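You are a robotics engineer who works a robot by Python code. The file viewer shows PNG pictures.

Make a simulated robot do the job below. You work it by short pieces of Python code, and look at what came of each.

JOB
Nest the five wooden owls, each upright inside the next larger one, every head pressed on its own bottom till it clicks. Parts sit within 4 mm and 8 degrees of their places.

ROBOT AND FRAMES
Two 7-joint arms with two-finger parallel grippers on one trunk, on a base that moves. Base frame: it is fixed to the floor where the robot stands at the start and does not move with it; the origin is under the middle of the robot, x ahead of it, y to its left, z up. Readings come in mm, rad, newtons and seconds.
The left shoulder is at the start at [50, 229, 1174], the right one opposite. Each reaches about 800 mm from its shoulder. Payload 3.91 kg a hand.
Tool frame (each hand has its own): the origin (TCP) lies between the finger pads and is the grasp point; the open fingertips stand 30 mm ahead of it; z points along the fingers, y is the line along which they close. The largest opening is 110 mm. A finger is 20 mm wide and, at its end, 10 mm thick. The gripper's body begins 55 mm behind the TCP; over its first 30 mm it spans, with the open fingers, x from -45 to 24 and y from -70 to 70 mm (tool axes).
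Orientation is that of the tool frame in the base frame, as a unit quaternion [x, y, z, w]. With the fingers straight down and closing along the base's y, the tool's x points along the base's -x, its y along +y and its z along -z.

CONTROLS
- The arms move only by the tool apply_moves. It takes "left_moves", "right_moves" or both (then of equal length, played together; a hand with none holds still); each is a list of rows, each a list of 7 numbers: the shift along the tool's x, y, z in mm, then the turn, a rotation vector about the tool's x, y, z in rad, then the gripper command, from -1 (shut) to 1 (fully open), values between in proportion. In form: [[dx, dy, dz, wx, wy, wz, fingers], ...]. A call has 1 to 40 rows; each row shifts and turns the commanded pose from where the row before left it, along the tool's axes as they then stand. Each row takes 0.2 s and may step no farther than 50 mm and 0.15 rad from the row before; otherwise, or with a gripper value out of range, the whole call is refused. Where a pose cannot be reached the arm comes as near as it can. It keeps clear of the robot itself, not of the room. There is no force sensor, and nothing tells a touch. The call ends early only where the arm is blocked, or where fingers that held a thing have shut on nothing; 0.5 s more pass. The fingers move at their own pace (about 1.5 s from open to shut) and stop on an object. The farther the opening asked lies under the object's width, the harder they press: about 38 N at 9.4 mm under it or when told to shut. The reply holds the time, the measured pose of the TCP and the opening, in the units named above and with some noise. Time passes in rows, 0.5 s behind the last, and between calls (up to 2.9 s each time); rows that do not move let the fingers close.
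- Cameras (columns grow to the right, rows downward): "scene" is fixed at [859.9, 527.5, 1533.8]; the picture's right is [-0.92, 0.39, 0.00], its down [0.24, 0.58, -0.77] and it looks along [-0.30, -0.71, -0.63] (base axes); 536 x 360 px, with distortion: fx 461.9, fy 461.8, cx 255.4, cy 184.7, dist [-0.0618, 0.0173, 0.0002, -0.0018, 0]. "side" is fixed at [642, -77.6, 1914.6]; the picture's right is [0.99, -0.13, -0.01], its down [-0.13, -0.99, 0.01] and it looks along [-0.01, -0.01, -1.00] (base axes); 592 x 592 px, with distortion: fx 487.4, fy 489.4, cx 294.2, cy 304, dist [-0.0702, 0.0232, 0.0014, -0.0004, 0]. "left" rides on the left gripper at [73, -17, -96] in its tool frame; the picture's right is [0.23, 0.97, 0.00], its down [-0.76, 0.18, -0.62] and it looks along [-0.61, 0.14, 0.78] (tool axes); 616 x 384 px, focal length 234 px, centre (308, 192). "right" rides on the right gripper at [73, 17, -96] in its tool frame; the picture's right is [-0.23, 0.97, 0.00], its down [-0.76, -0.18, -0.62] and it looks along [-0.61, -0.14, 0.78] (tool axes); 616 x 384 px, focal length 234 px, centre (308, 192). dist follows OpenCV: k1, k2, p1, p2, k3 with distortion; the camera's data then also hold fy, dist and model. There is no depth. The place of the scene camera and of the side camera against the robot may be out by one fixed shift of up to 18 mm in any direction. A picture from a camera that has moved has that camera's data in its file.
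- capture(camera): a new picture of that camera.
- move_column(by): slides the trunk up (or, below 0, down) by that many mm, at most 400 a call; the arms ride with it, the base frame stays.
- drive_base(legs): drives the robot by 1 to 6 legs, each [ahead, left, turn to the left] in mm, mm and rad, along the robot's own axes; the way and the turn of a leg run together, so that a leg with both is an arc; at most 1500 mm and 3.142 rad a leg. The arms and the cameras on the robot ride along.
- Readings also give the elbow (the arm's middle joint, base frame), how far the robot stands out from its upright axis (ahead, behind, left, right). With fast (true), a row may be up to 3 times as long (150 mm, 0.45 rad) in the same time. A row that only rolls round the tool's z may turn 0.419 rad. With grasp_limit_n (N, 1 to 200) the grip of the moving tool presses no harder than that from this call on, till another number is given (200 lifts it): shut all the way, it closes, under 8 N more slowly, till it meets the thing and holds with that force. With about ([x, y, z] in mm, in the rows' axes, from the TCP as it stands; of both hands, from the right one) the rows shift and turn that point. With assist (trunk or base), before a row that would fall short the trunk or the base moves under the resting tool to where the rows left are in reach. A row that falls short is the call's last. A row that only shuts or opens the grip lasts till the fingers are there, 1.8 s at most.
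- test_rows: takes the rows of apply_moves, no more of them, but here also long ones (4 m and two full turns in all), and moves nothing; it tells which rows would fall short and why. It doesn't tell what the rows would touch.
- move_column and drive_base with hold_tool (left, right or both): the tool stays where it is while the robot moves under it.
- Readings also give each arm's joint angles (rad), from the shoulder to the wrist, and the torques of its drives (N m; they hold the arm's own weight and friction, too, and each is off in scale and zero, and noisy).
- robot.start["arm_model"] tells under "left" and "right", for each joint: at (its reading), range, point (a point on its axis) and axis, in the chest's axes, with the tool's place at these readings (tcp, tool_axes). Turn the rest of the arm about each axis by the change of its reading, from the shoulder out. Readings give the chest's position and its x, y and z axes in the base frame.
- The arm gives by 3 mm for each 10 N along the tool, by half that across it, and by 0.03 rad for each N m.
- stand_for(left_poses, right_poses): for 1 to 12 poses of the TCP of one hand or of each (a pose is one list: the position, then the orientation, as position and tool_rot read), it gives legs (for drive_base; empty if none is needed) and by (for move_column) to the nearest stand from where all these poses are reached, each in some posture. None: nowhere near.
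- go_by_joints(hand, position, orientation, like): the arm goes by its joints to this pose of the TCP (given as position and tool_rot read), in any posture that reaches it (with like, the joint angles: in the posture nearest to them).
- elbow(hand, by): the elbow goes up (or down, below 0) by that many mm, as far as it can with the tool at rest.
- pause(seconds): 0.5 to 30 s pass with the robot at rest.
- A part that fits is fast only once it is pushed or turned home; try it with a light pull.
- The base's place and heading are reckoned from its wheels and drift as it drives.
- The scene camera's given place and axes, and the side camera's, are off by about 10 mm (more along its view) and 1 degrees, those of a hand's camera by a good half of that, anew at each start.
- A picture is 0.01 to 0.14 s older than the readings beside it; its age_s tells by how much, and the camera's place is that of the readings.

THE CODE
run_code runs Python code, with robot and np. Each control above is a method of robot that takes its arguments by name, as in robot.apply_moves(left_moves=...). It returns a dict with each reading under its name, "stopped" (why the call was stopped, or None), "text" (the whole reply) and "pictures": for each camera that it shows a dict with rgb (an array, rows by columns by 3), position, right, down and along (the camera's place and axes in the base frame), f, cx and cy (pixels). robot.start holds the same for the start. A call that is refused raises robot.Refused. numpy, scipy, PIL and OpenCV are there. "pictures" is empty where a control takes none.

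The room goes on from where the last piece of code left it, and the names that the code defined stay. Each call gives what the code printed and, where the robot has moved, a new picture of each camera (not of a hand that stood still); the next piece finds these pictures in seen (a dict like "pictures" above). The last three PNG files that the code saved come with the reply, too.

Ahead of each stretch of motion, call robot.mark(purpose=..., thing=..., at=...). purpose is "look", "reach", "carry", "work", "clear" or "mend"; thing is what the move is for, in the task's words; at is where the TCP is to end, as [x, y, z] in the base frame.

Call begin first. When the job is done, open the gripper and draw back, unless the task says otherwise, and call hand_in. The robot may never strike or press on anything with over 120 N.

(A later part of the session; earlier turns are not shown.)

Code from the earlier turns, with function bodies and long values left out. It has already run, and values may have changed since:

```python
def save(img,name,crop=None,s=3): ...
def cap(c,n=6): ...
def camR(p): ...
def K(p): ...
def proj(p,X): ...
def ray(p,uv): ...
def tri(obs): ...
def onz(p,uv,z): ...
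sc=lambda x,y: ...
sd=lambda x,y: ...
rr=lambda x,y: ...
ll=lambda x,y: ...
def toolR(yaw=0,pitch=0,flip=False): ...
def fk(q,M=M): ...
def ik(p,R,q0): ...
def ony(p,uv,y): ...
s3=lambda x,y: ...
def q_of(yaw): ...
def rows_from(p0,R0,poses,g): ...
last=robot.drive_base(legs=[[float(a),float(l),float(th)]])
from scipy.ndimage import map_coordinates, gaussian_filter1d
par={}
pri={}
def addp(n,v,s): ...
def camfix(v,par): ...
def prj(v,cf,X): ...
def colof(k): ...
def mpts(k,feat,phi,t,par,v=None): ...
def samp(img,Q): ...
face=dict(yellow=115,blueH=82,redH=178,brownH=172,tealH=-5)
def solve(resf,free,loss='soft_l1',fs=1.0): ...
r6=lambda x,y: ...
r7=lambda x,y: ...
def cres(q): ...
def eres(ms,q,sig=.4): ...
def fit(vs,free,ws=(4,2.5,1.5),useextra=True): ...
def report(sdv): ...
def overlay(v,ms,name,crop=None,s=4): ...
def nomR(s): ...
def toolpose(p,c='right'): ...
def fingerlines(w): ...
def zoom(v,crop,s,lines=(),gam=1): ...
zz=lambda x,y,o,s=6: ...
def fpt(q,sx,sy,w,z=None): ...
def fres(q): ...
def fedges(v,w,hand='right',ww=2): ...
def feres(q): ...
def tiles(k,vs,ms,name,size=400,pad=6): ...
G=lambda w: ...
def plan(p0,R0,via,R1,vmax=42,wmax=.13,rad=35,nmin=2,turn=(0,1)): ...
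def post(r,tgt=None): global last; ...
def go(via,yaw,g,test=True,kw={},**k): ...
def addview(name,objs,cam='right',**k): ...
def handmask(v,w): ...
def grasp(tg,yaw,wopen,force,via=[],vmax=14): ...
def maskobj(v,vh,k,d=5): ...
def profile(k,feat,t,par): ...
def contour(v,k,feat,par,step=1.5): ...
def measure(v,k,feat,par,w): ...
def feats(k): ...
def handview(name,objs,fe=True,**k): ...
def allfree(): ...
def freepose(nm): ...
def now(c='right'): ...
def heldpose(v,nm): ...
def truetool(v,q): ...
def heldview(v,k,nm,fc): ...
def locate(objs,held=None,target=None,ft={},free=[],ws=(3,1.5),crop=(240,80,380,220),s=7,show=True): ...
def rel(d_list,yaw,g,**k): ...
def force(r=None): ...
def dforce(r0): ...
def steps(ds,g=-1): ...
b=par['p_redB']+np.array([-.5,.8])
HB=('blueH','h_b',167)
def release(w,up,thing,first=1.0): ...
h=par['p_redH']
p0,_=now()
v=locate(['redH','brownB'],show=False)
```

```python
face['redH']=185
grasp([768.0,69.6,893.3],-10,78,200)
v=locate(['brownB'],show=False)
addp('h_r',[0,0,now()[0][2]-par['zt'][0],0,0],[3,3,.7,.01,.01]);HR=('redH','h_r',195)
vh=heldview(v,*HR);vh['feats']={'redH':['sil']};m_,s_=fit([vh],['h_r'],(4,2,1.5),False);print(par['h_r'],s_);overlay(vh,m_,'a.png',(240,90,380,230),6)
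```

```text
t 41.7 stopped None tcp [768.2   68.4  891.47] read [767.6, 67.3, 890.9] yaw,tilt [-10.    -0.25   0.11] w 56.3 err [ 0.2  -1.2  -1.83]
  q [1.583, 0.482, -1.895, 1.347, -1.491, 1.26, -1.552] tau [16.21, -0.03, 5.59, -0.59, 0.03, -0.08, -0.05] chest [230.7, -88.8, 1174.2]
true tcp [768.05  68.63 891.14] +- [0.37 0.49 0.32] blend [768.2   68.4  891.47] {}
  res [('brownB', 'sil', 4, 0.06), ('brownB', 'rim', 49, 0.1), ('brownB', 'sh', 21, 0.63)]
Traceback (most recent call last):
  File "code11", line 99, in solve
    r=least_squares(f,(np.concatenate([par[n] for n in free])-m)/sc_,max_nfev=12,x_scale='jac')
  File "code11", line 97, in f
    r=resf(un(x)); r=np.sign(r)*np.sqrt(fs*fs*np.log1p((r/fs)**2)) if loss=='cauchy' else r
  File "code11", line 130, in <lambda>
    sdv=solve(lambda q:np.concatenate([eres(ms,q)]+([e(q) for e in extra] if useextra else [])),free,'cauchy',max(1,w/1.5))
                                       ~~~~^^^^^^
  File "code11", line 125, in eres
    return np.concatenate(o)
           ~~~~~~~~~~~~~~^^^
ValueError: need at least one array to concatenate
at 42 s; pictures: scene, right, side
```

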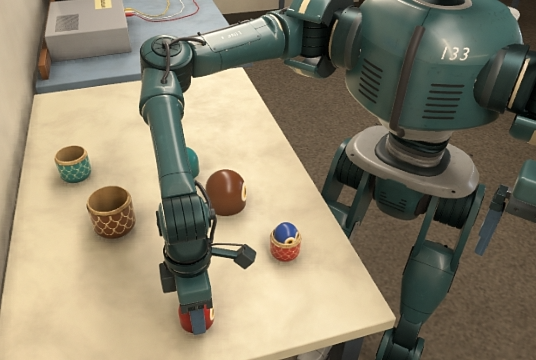

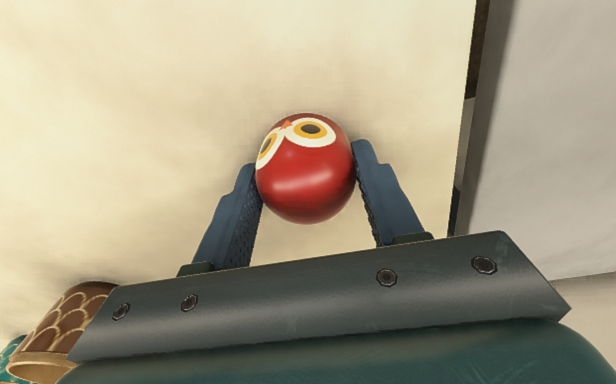

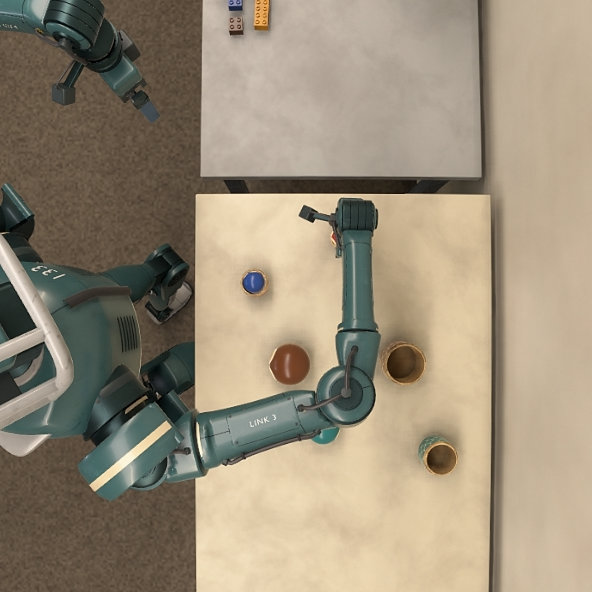

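```python
print(par['h_r'])
def _meas(v,k,feat,par,w):
    ph,t,U,N=contour(v,k,feat,par);img=v['p']['f32'];H,W=img.shape[:2]
    s=np.arange(-w-4,w+4.01,.125);C=samp(img,U[:,None]+N[:,None]*s[None,:,None])
    G_=gaussian_filter1d(C,5,axis=1,order=1)*8
    c=colof(k)
    wt={'yellow':[-.3,-.1,1],'blue':[.7,.6,-.1],'red':[.1,.8,.6],'teal':[.9,.3,.1],'brown':[.4,.7,.6]}[c] if feat!='rim' else [.6,.6,.5]
    g=G_@np.array(wt);g[:,np.abs(s)>w]=-1e3;i=g.argmax(1);ar=np.arange(len(i));gm=g[ar,i]
    E=U+N*s[i][:,None];out=C[ar,np.clip(i+18,0,len(s)-1)];inn=C[ar,np.clip(i-(14 if feat=='rim' else 20),0,len(s)-1)]
    ok=(gm>9)&(np.abs(s[i])<w-.2)&(E[:,0]>3)&(E[:,0]<W-4)&(E[:,1]>3)&(E[:,1]<H-4)
    r_,g_,b_=inn.T
    if feat=='rim': ok&=(r_>b_*1.3)&(r_>g_)&(g_>.5*r_)
    else:
        ok&=(out[:,0]>80)&(out[:,0]>out[:,2])&(out[:,2]>.55*out[:,0])&(out[:,1]>.78*out[:,0])
        ok&={'yellow':b_<.45*r_,'blue':(b_>1.1*g_)&(b_>1.1*r_),'red':g_<.68*r_,'teal':(g_>1.08*r_)&(g_>b_),'brown':(g_<.76*r_)}[c]
        if k[-1]!='B' and k in v.get('face',face):
            f=v.get('face',face)[k];dphi=np.abs((np.degrees(ph)-f+180)%360-180)
            ok&=~((dphi<65)&(t>-.95)&(t<.5))
    if 'mask' in v: ok&=~v['mask'][np.clip(E[:,1].round().astype(int),0,H-1),np.clip(E[:,0].round().astype(int),0,W-1)]
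    return dict(v=v,k=k,feat=feat,ph=ph[ok],t=t[ok],E=E[ok],N=N[ok])
addp('h_r',[0,0,891.4-par['zt'][0],0,0],[3,3,.7,.01,.01])
overlay(vh,[],'b.png',(240,90,380,230),6)
m_,s_=fit([vh],['h_r'],(6,3,1.5),False);print(par['h_r'],s_,np.median(np.abs(eres(m_,par,1))));overlay(vh,m_,'a.png',(240,90,380,230),6)
```

```text
[ 0.     0.    42.651  0.     0.   ]
[ 0.027  0.151 41.495  0.007  0.001] {'h_r': array([0.136, 0.053, 0.178, 0.006, 0.009])} 0.08032095438753775
at 42 s; pictures: b.png, a.png
```

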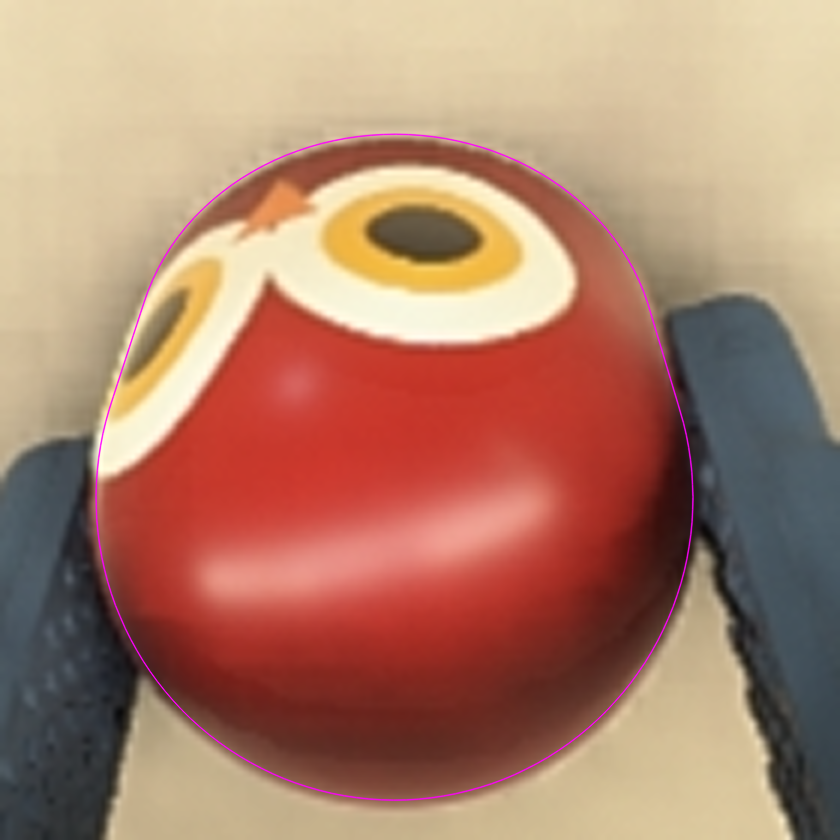

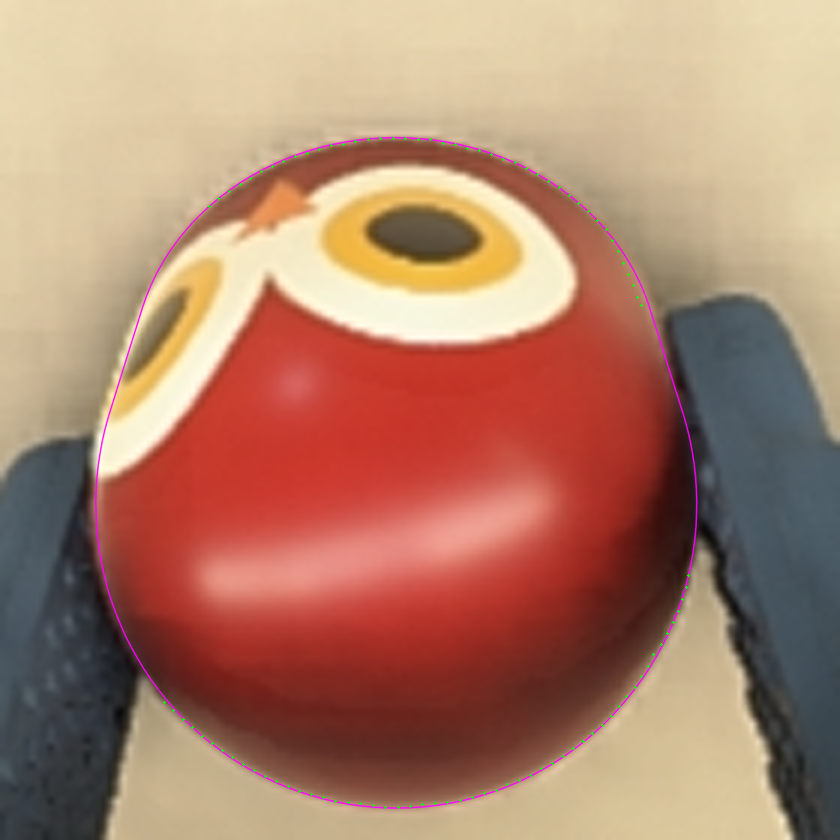

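```python
p0,_=now();b=par['p_redB'].copy()
addp('h_r',[0,0.1,41.7,0,0],[3,3,.5,.005,.005])
robot.mark(purpose='carry',thing='red head onto the red bottom',at=[float(b[0]),float(b[1]),939])
go([[p0[0],p0[1],985],[b[0],b[1],990],[b[0],b[1],949]],-10,-1,vmax=38,rad=22)
pri['p_redB']=(b,np.array([1.,1.]))
v=locate(['redB','brownH','tealH','brownB'],HR,'redB',{'redB':['sh']},free=['p_redB'],crop=(240,70,380,230),s=6)
save(cap('scene',2)['rgb'],'c.png',(240,170,340,275),9)
```

```text
t 44.8 stopped None tcp [568.2   -3.22 950.23] read [567.9, -2.9, 950.6] yaw,tilt [-9.97  0.23 -0.11] w 56.3 err [0.81 1.53 1.23]
  q [1.756, 0.637, -1.89, 2.215, -1.571, 1.314, -0.85] tau [10.94, -0.24, 5.1, -0.45, -0.01, -0.14, 0.0] chest [230.6, -88.9, 1174.5]
held [ 0.164  0.193 41.128  0.001  0.001]
true tcp [568.1   -3.89 950.87] +- [0.27 0.31 0.38] blend [568.2   -3.22 950.23] {'p_redB': array([566.3 ,  -5.67])}
  res [('redB', 'sh', 21, 0.08), ('brownH', 'sil', 53, 0.16), ('tealH', 'sil', 49, 0.07)]
  held base [567.77  -3.71 909.74] axis [0.005 0.002 1.   ] height 60.93
  to go [-1.47 -1.96] gap to lip 12.77
at 45 s; pictures: scene, right, side, a.png, c.png
```

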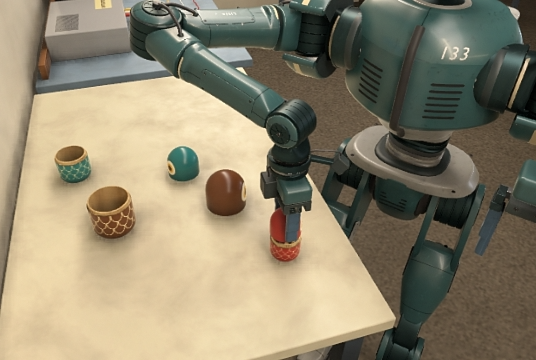

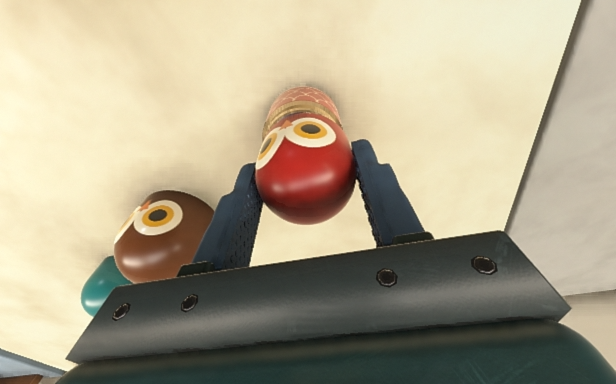

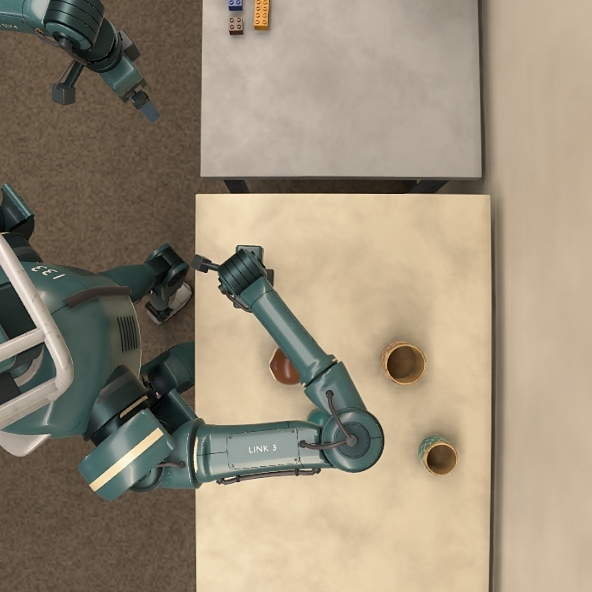

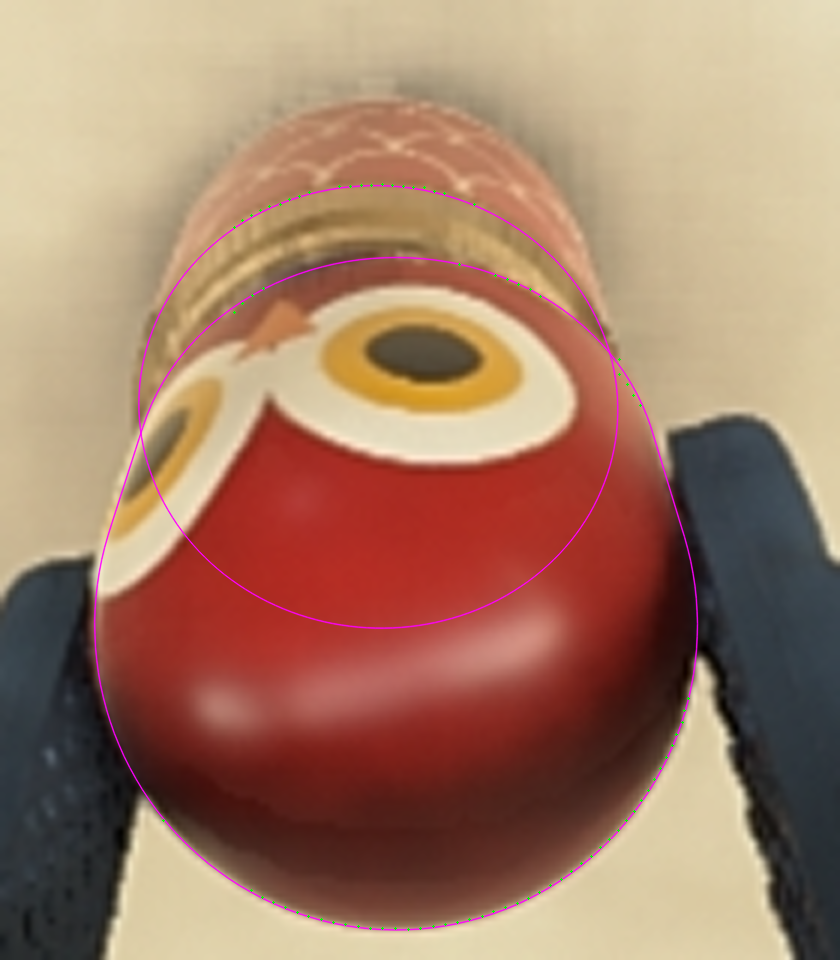

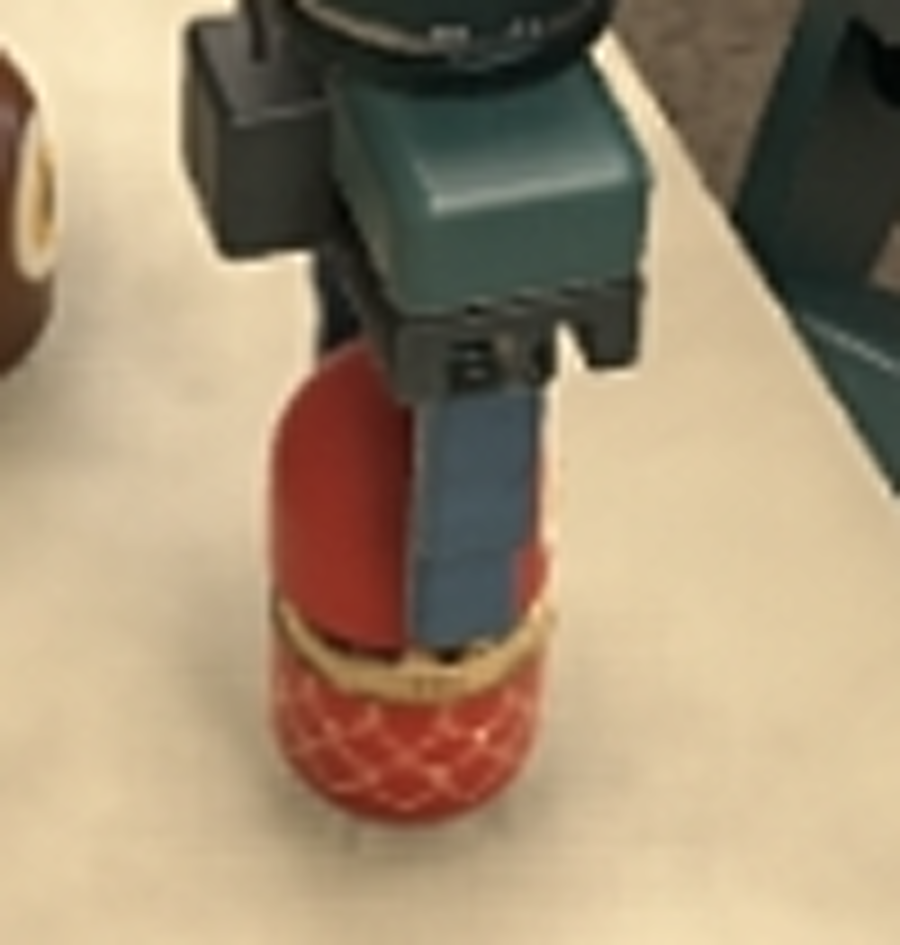

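```python
steps([[-.6,-.9,-2],[-.6,-.9,-3],[-.1,-.1,-3],[0,0,-1.5]])
pri['p_redB']=(par['p_redB'].copy(),np.array([.6,.6]))
v=locate(['redB','brownH','tealH'],HR,'redB',{'redB':['sh']},free=['p_redB'],crop=(240,70,380,230),s=6)
save(cap('scene',2)['rgb'],'c.png',(240,170,340,275),9)
```

```text
t 46.0 stopped None tcp [568.41  -5.55 941.13] read [569.0, -4.7, 941.5] yaw,tilt [-10.     0.26  -0.13] w 56.3 
  q [1.738, 0.641, -1.906, 2.218, -1.599, 1.304, -0.846] tau [11.01, -0.36, 5.21, -0.27, 0.0, -0.16, -0.01] chest [230.7, -88.8, 1174.5]
held [ 0.364  0.199 40.958  0.001  0.001]
true tcp [568.04  -5.65 941.73] +- [0.26 0.29 0.37] blend [568.41  -5.55 941.13] {'p_redB': array([566.05,  -5.72])}
  res [('redB', 'sh', 28, 0.13), ('brownH', 'sil', 45, 0.1), ('tealH', 'sil', 48, 0.07)]
  held base [567.49  -5.45 900.77] axis [0.006 0.002 1.   ] height 51.95
  to go [-1.44 -0.26] gap to lip 3.79
at 46 s; pictures: scene, right, side, a.png, c.png
```

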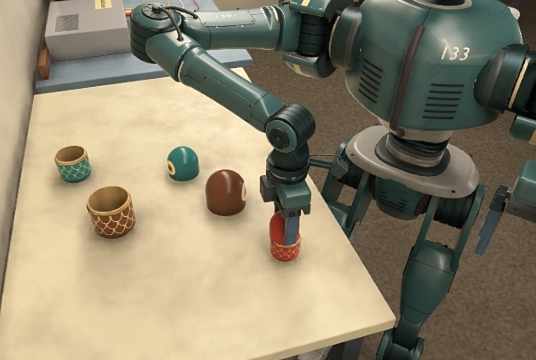

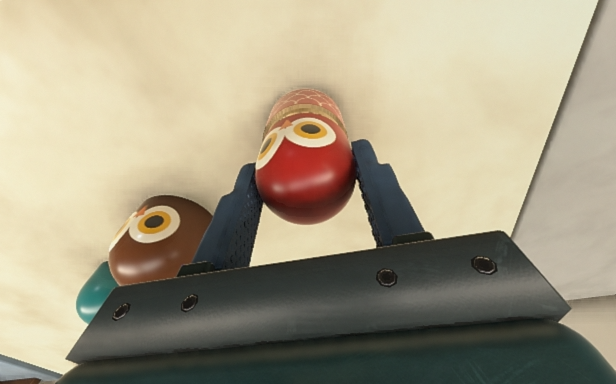

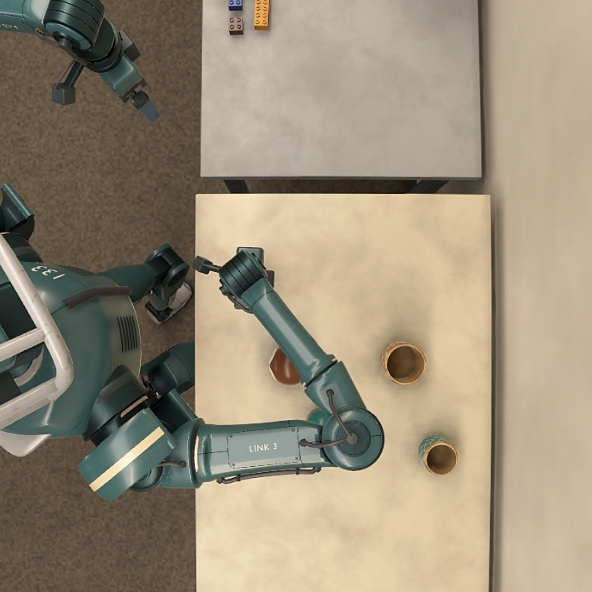

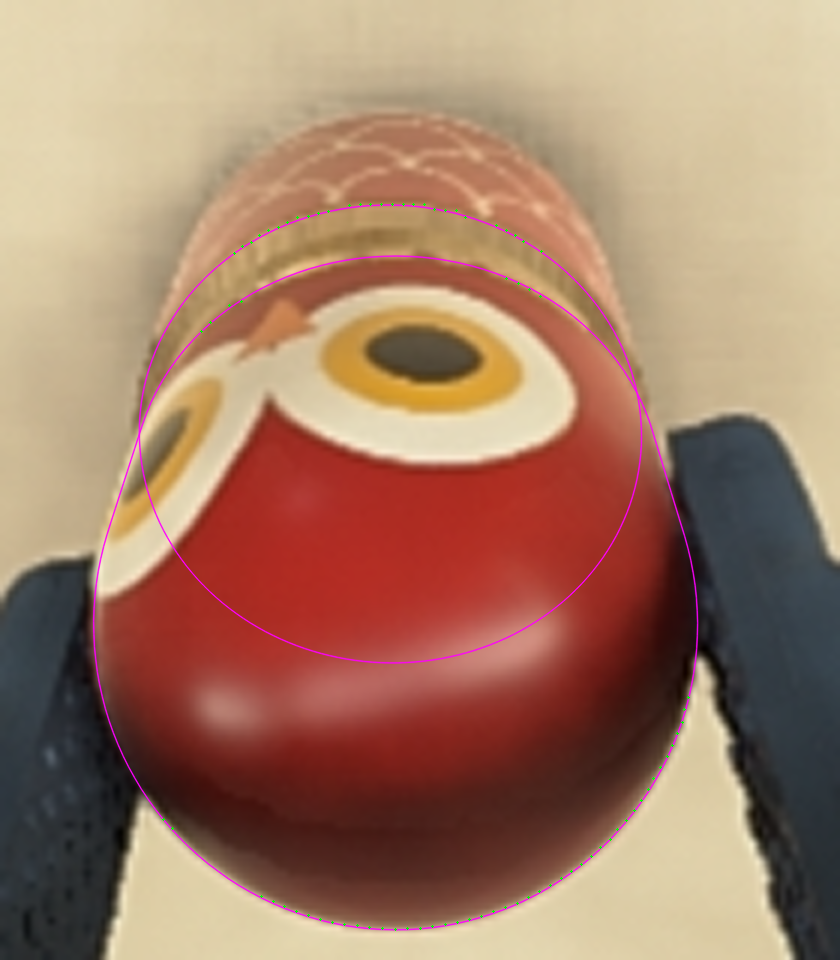

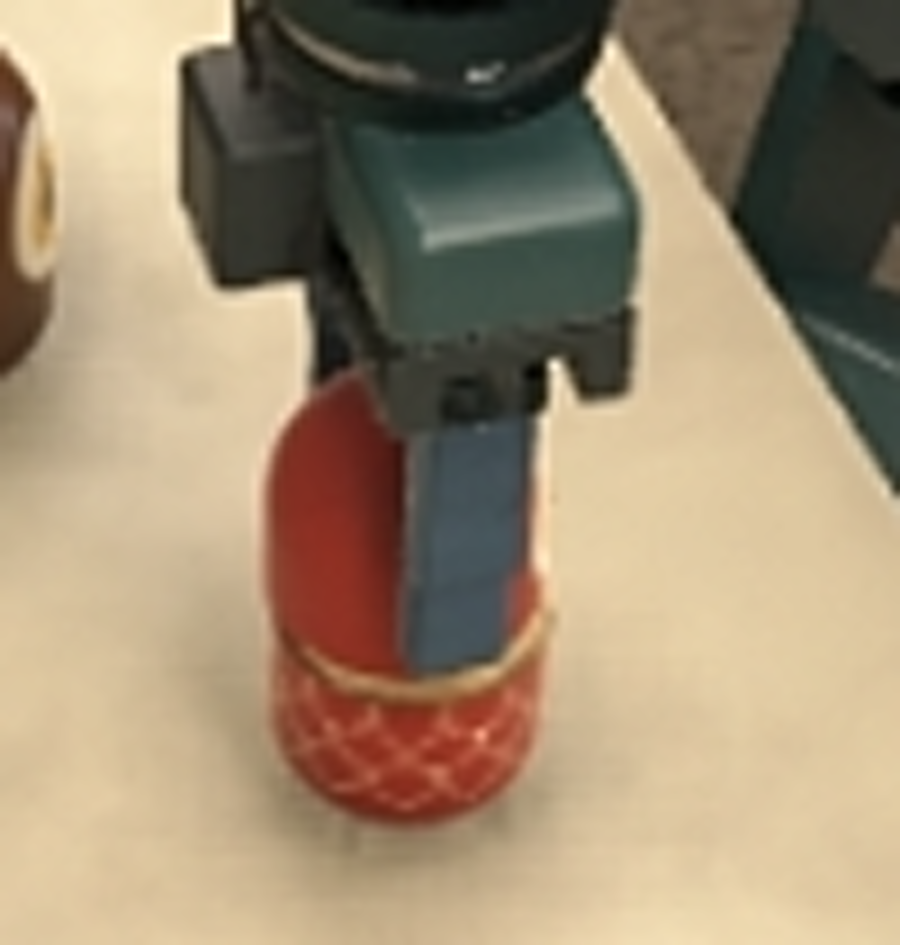

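```python
free_rd=last
robot.mark(purpose='work',thing='press the red head on its bottom',at=[566.5,-5.8,931])
steps([[-1.0,-.2,-.8],[-.5,-.1,-1.4],[0,0,-2],[0,0,-2],[0,0,-2],[0,0,-2],[0,0,-2]])
print('push',dforce(free_rd))
v=locate(['brownH','tealH'],HR,'redB',show=False)
save(v['p']['rgb'],'b.png',(240,70,380,230),6);save(cap('scene',2)['rgb'],'c.png',(240,170,340,275),9)
```

```text
t 47.6 stopped None tcp [565.7   -3.96 933.37] read [566.3, -4.3, 933.9] yaw,tilt [-9.99 -0.12  0.01] w 56.3 
  q [1.719, 0.628, -1.915, 2.218, -1.63, 1.295, -0.826] tau [7.38, -0.96, 2.93, 0.34, 0.16, -0.63, -0.01] chest [230.4, -89.0, 1174.7]
push [ -2.5   0.9 -10.7]
held [ 0.069  0.162 41.211  0.001  0.   ]
true tcp [565.25  -4.26 934.32] +- [0.27 0.33 0.39] blend [565.7   -3.96 933.37] {}
  res [('brownH', 'sil', 41, 0.12), ('tealH', 'sil', 48, 0.08)]
  held base [565.26  -4.06 893.11] axis [-0.001 -0.     1.   ] height 44.29
  to go [ 0.79 -1.66] gap to lip -3.87
at 48 s; pictures: scene, right, side, b.png, c.png
```

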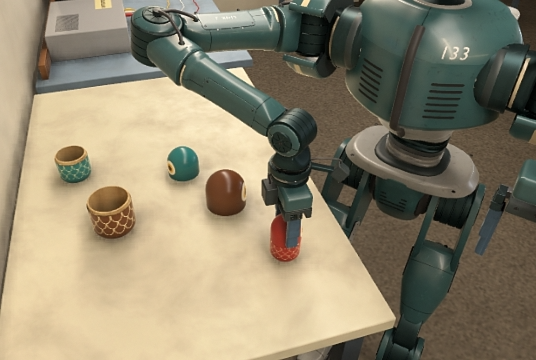

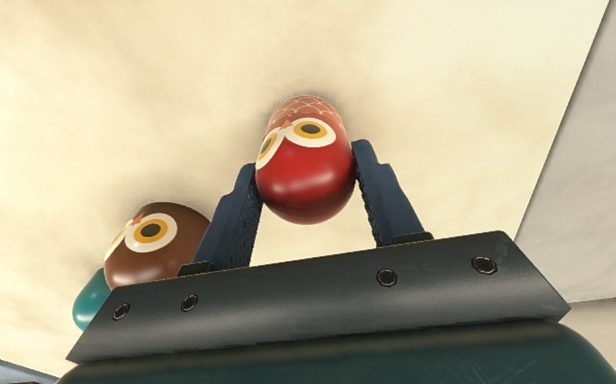

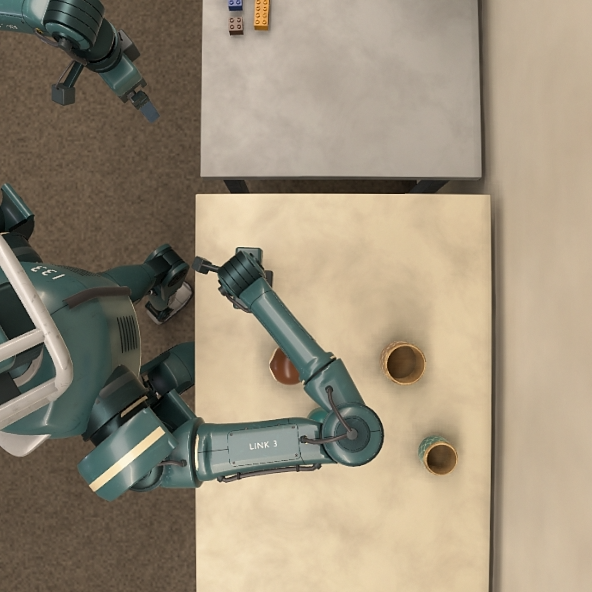

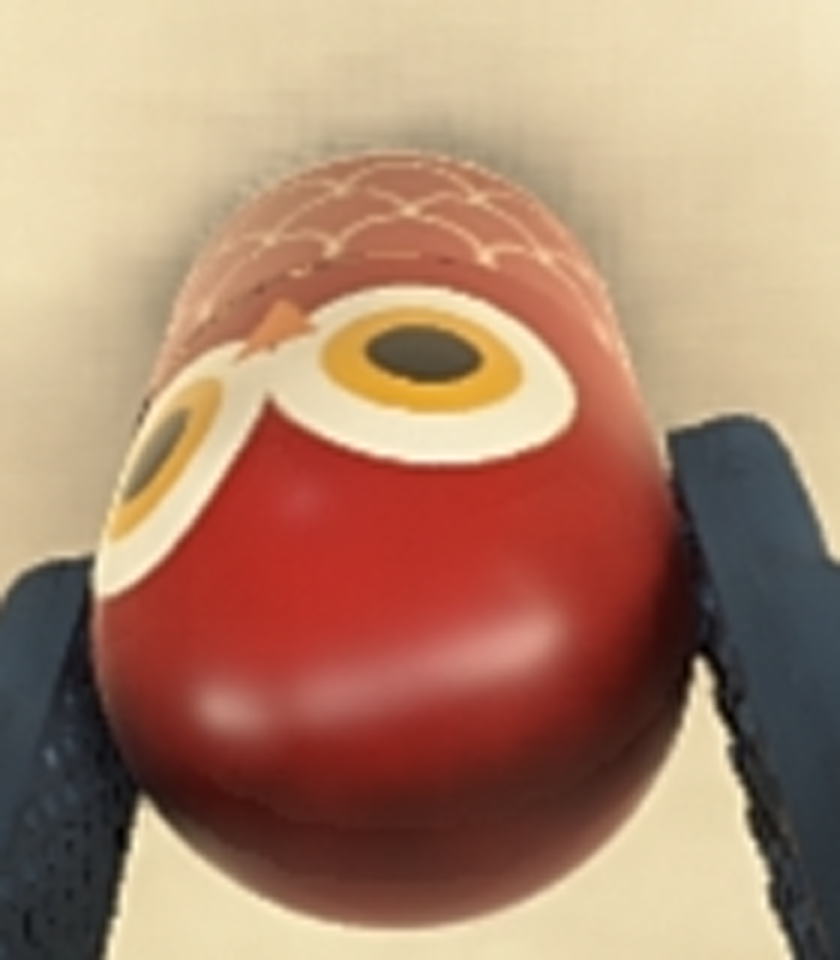

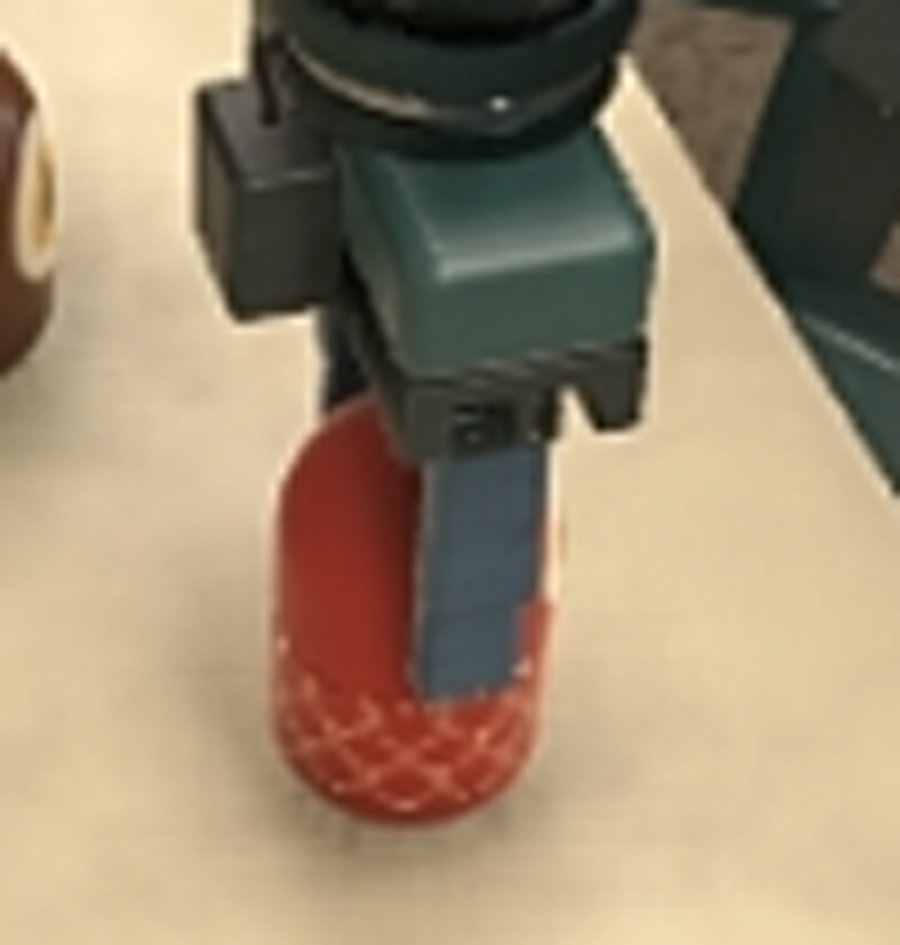

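```python
vprev=v
steps([[0,0,-2],[0,0,-2],[0,0,-1.5],[0,0,-1.5]])
print('push',dforce(free_rd))
v=locate(['brownH','tealH'],HR,'redB',show=False)
save(np.hstack([vprev['p']['rgb'][85:235,248:365],v['p']['rgb'][85:235,248:365]]),'b.png',None,6);save(cap('scene',2)['rgb'],'c.png',(240,170,340,275),9)
```

```text
t 48.7 stopped None tcp [565.82  -4.2  929.74] read [565.9, -4.4, 929.2] yaw,tilt [-10.24   0.04   0.1 ] w 56.5 
  q [1.71, 0.628, -1.918, 2.213, -1.637, 1.292, -0.826] tau [5.32, -1.18, 1.06, -0.95, -0.38, -0.88, -0.17] chest [230.3, -89.6, 1174.2]
push [ -0.7   4.  -20.9]
held [-1.043  0.105 40.453 -0.002  0.001]
true tcp [565.23  -4.56 931.09] +- [0.28 0.34 0.41] blend [565.82  -4.2  929.74] {}
  res [('brownH', 'sil', 40, 0.13), ('tealH', 'sil', 47, 0.09)]
  held base [566.24  -4.52 890.63] axis [ 0.001 -0.004  1.   ] height 41.82
  to go [-0.19 -1.2 ] gap to lip -6.34
at 49 s; pictures: scene, right, side, b.png, c.png
```

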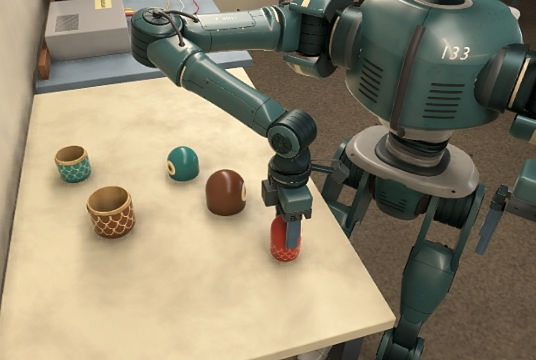

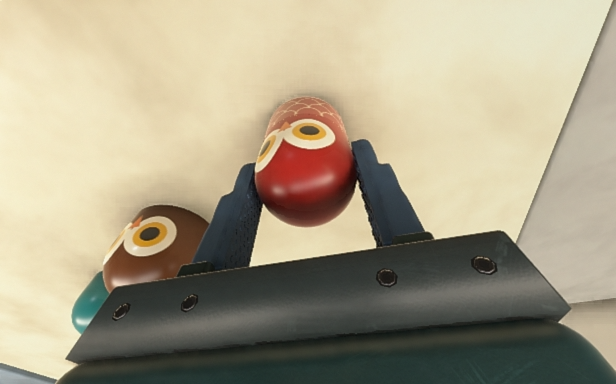

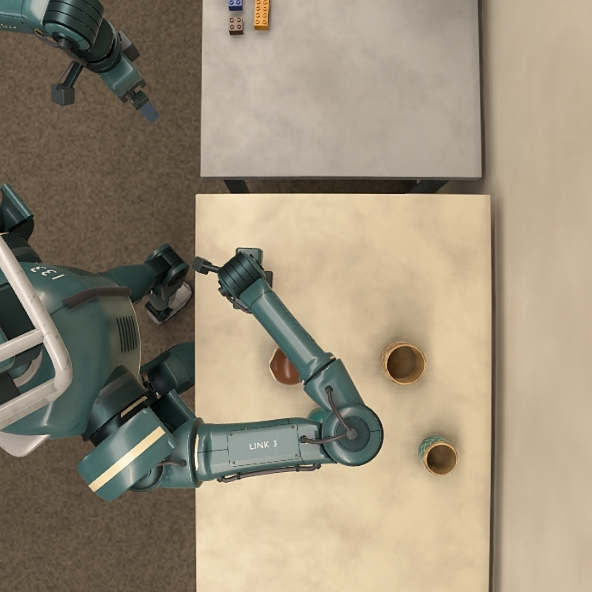

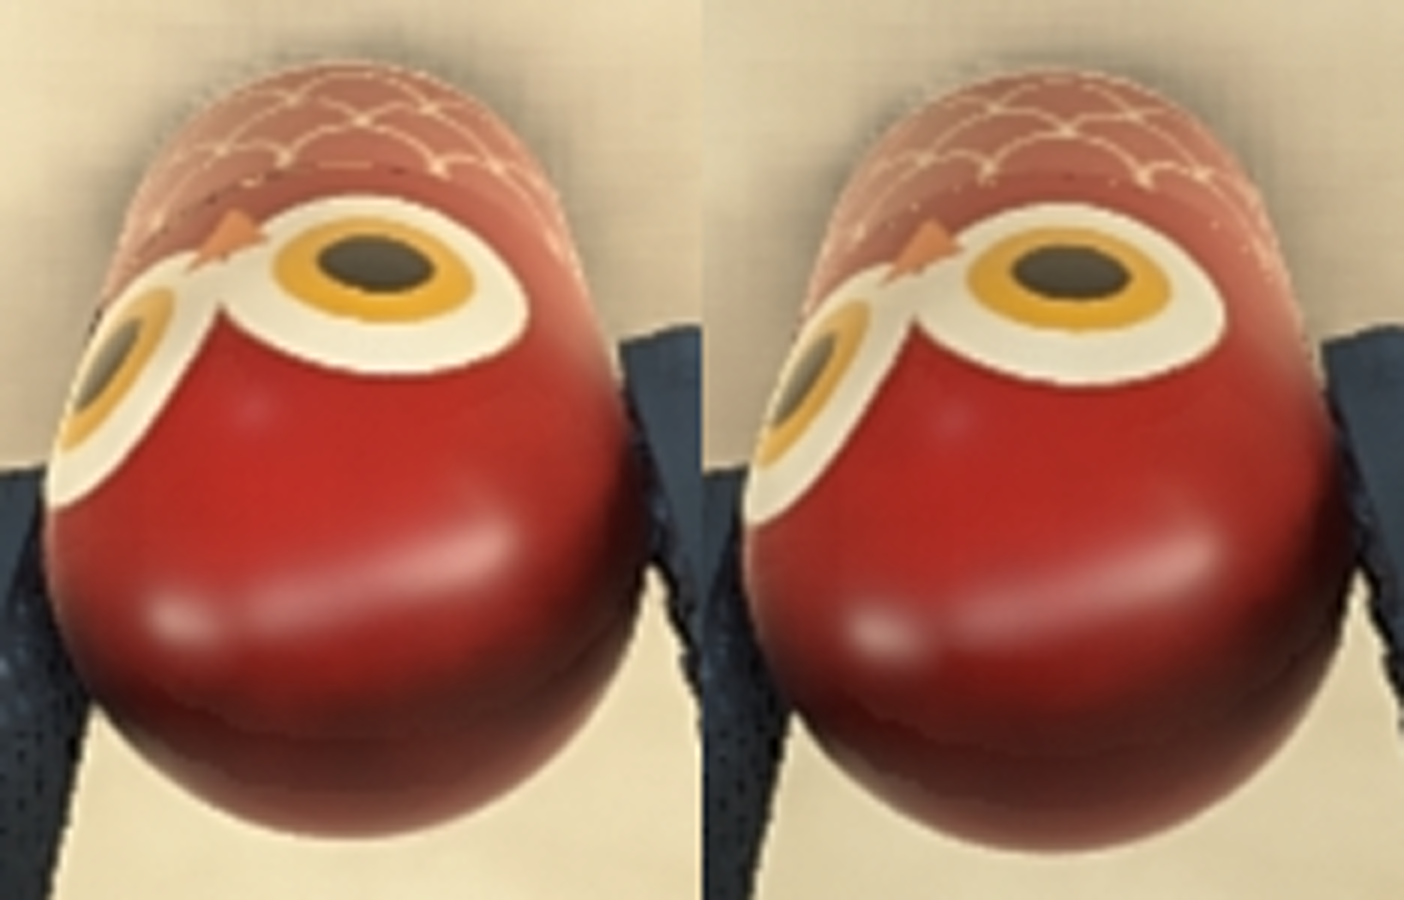

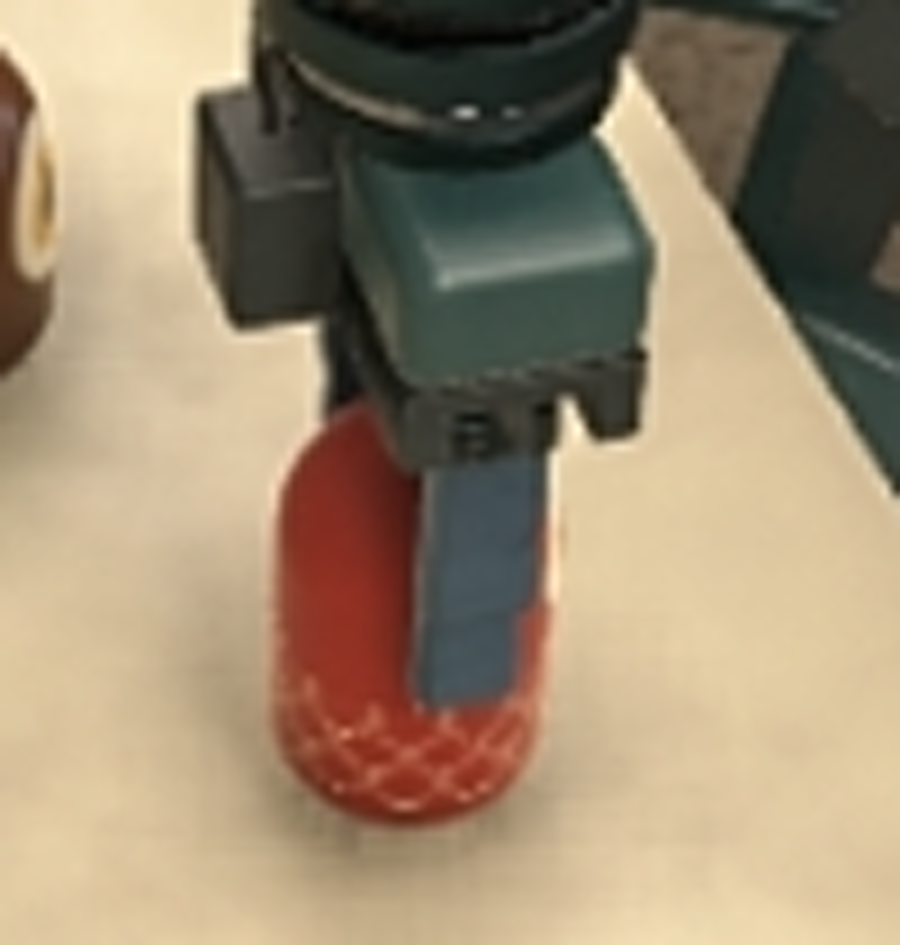

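```python
vpress=v
robot.mark(purpose='work',thing='light pull on the red head',at=[566,-5,945])
steps([[0,0,3],[0,0,5],[0,0,6],[0,0,5],[0,0,3]])
print('push',dforce(free_rd))
addp('h_r',[-.6,0.1,39.8,0,0],[3,3,1,.01,.01])
v=locate(['brownH','tealH'],HR,'redB',show=False)
save(np.hstack([vpress['p']['rgb'][85:235,248:365],v['p']['rgb'][85:235,248:365]]),'b.png',None,6);save(cap('scene',2)['rgb'],'c.png',(240,170,340,275),9)
```

```text
t 50.0 stopped None tcp [563.85  -4.8  943.35] read [563.3, -5.4, 942.8] yaw,tilt [-9.92  0.26 -0.1 ] w 55.7 
  q [1.735, 0.635, -1.892, 2.227, -1.597, 1.312, -0.829] tau [12.14, 0.43, 5.63, -0.36, 0.13, 0.03, -0.07] chest [230.6, -88.9, 1173.9]
push [ 1.3 -2.   3.8]
held [ 0.373  0.252 38.332  0.002  0.002]
true tcp [563.36  -5.   943.91] +- [0.28 0.34 0.4 ] blend [563.85  -4.8  943.35] {}
  res [('brownH', 'sil', 44, 0.15), ('tealH', 'sil', 47, 0.1)]
  held base [562.8   -4.75 905.58] axis [0.008 0.003 1.   ] height 56.77
  to go [ 3.26 -0.97] gap to lip 8.61
at 50 s; pictures: scene, right, side, b.png, c.png
```

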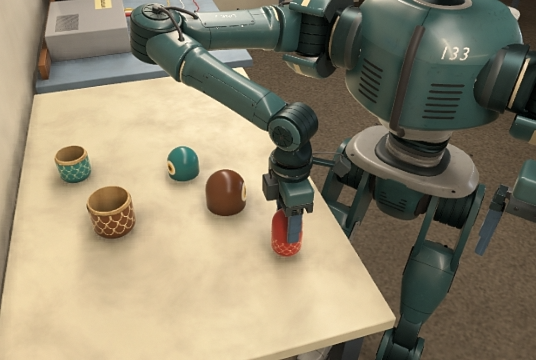

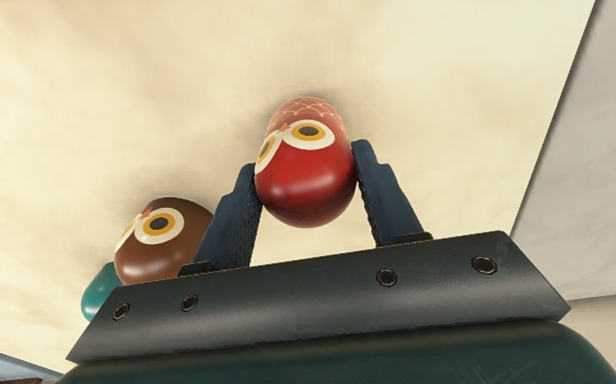

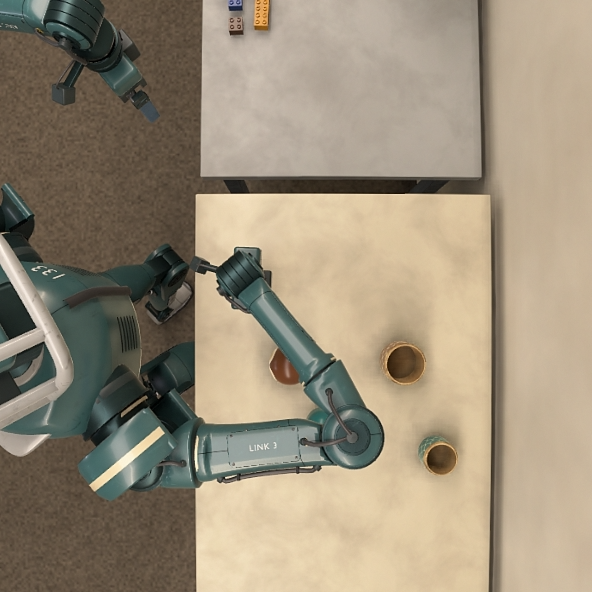

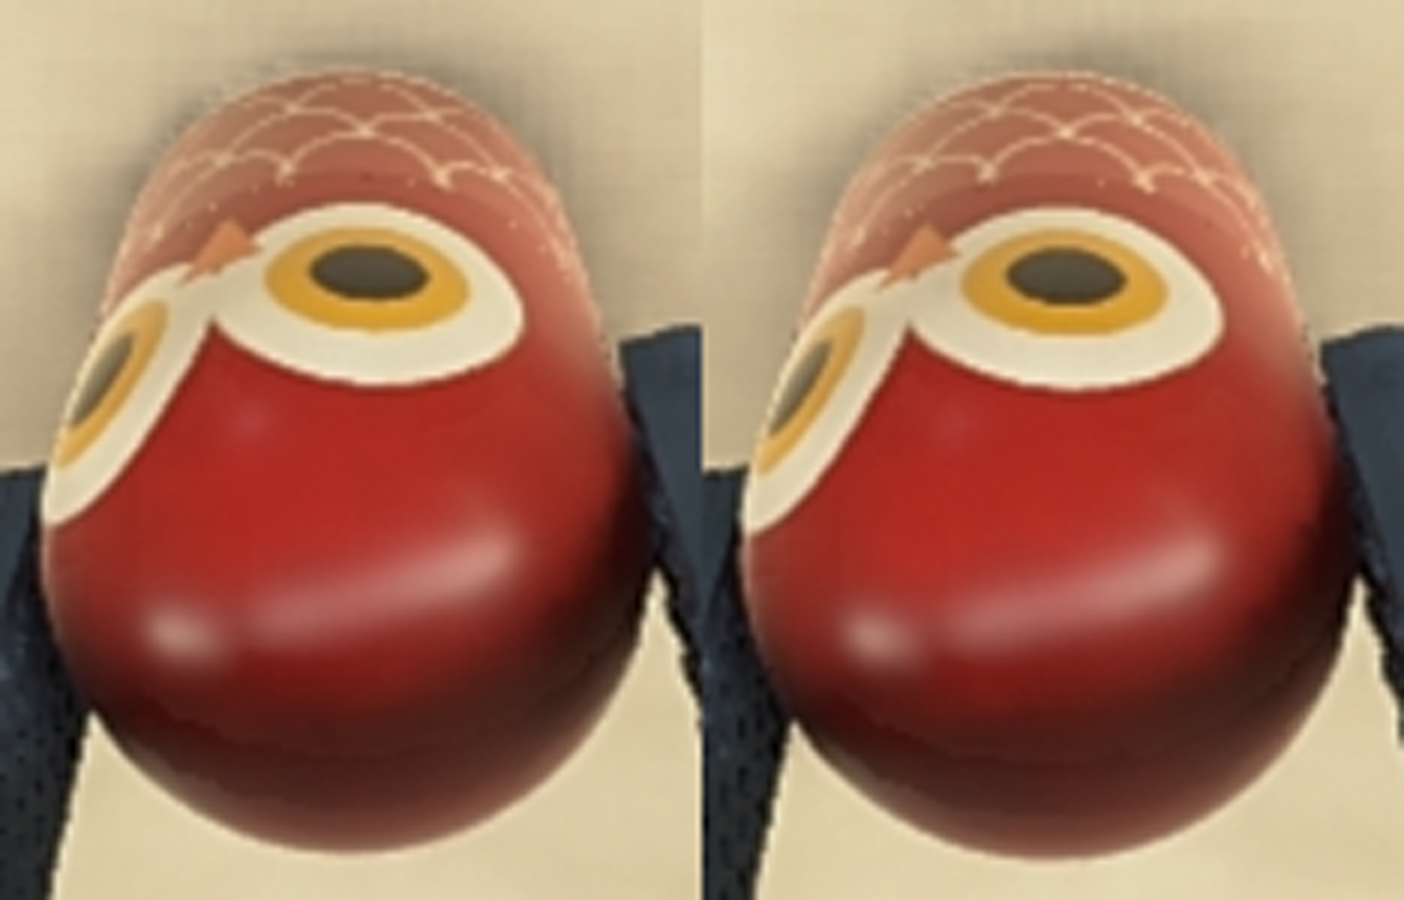

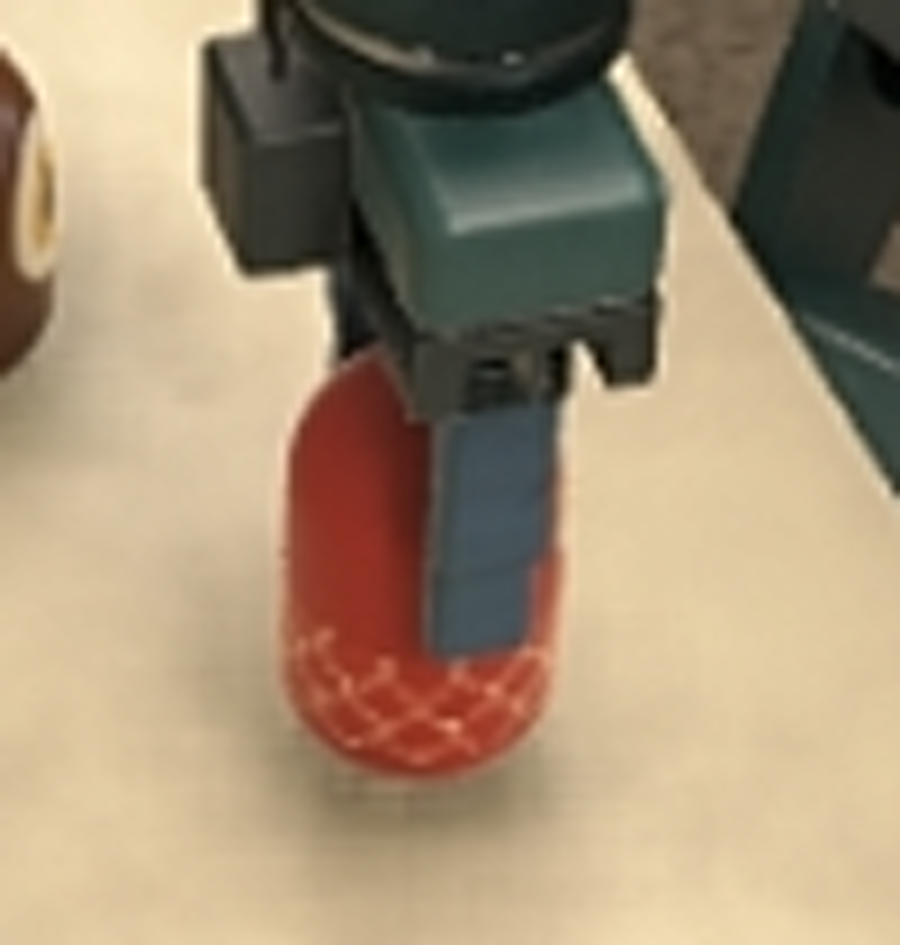

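```python
p0,_=now();b=par['p_tealB'].copy()
addp('h_r',[0,0.2,39.0,0,0],[3,3,.5,.008,.008])
robot.mark(purpose='carry',thing='red owl into the teal bottom',at=[float(b[0]),float(b[1]),943])
go([[p0[0],p0[1],1026],[b[0],b[1],1030],[b[0],b[1],1003]],-25,-1,vmax=44,rad=30)
v=locate(['tealB','brownB'],HR,'tealB',{'tealB':['sh','rim']},crop=(230,55,390,235),s=6)
save(cap('scene',2)['rgb'],'c.png',(15,85,125,195),9)
```

```text
t 54.6 stopped None tcp [ 901.68 -418.83 1001.85] read [901.5, -419.1, 1000.9] yaw,tilt [-25.22  -0.12   0.01] w 55.7 err [-0.35 -2.1  -1.15]
  q [1.901, 1.44, -1.901, 1.162, -1.531, 1.583, -2.421] tau [8.63, -4.1, 5.97, -0.32, 0.06, 0.01, -0.05] chest [230.7, -89.0, 1173.7]
held [ 0.39   0.189 38.624  0.     0.002]
true tcp [ 901.12 -419.02 1002.07] +- [0.23 0.23 0.42] blend [ 901.68 -418.83 1001.85] {}
  res [('tealB', 'sh', 11, 0.32), ('tealB', 'rim', 74, 0.11)]
  held base [ 900.89 -418.69  963.45] axis [-0. -0.  1.] height 114.63
  to go [1.14 1.95] gap to lip 53.3
at 55 s; pictures: scene, right, side, a.png, c.png
```

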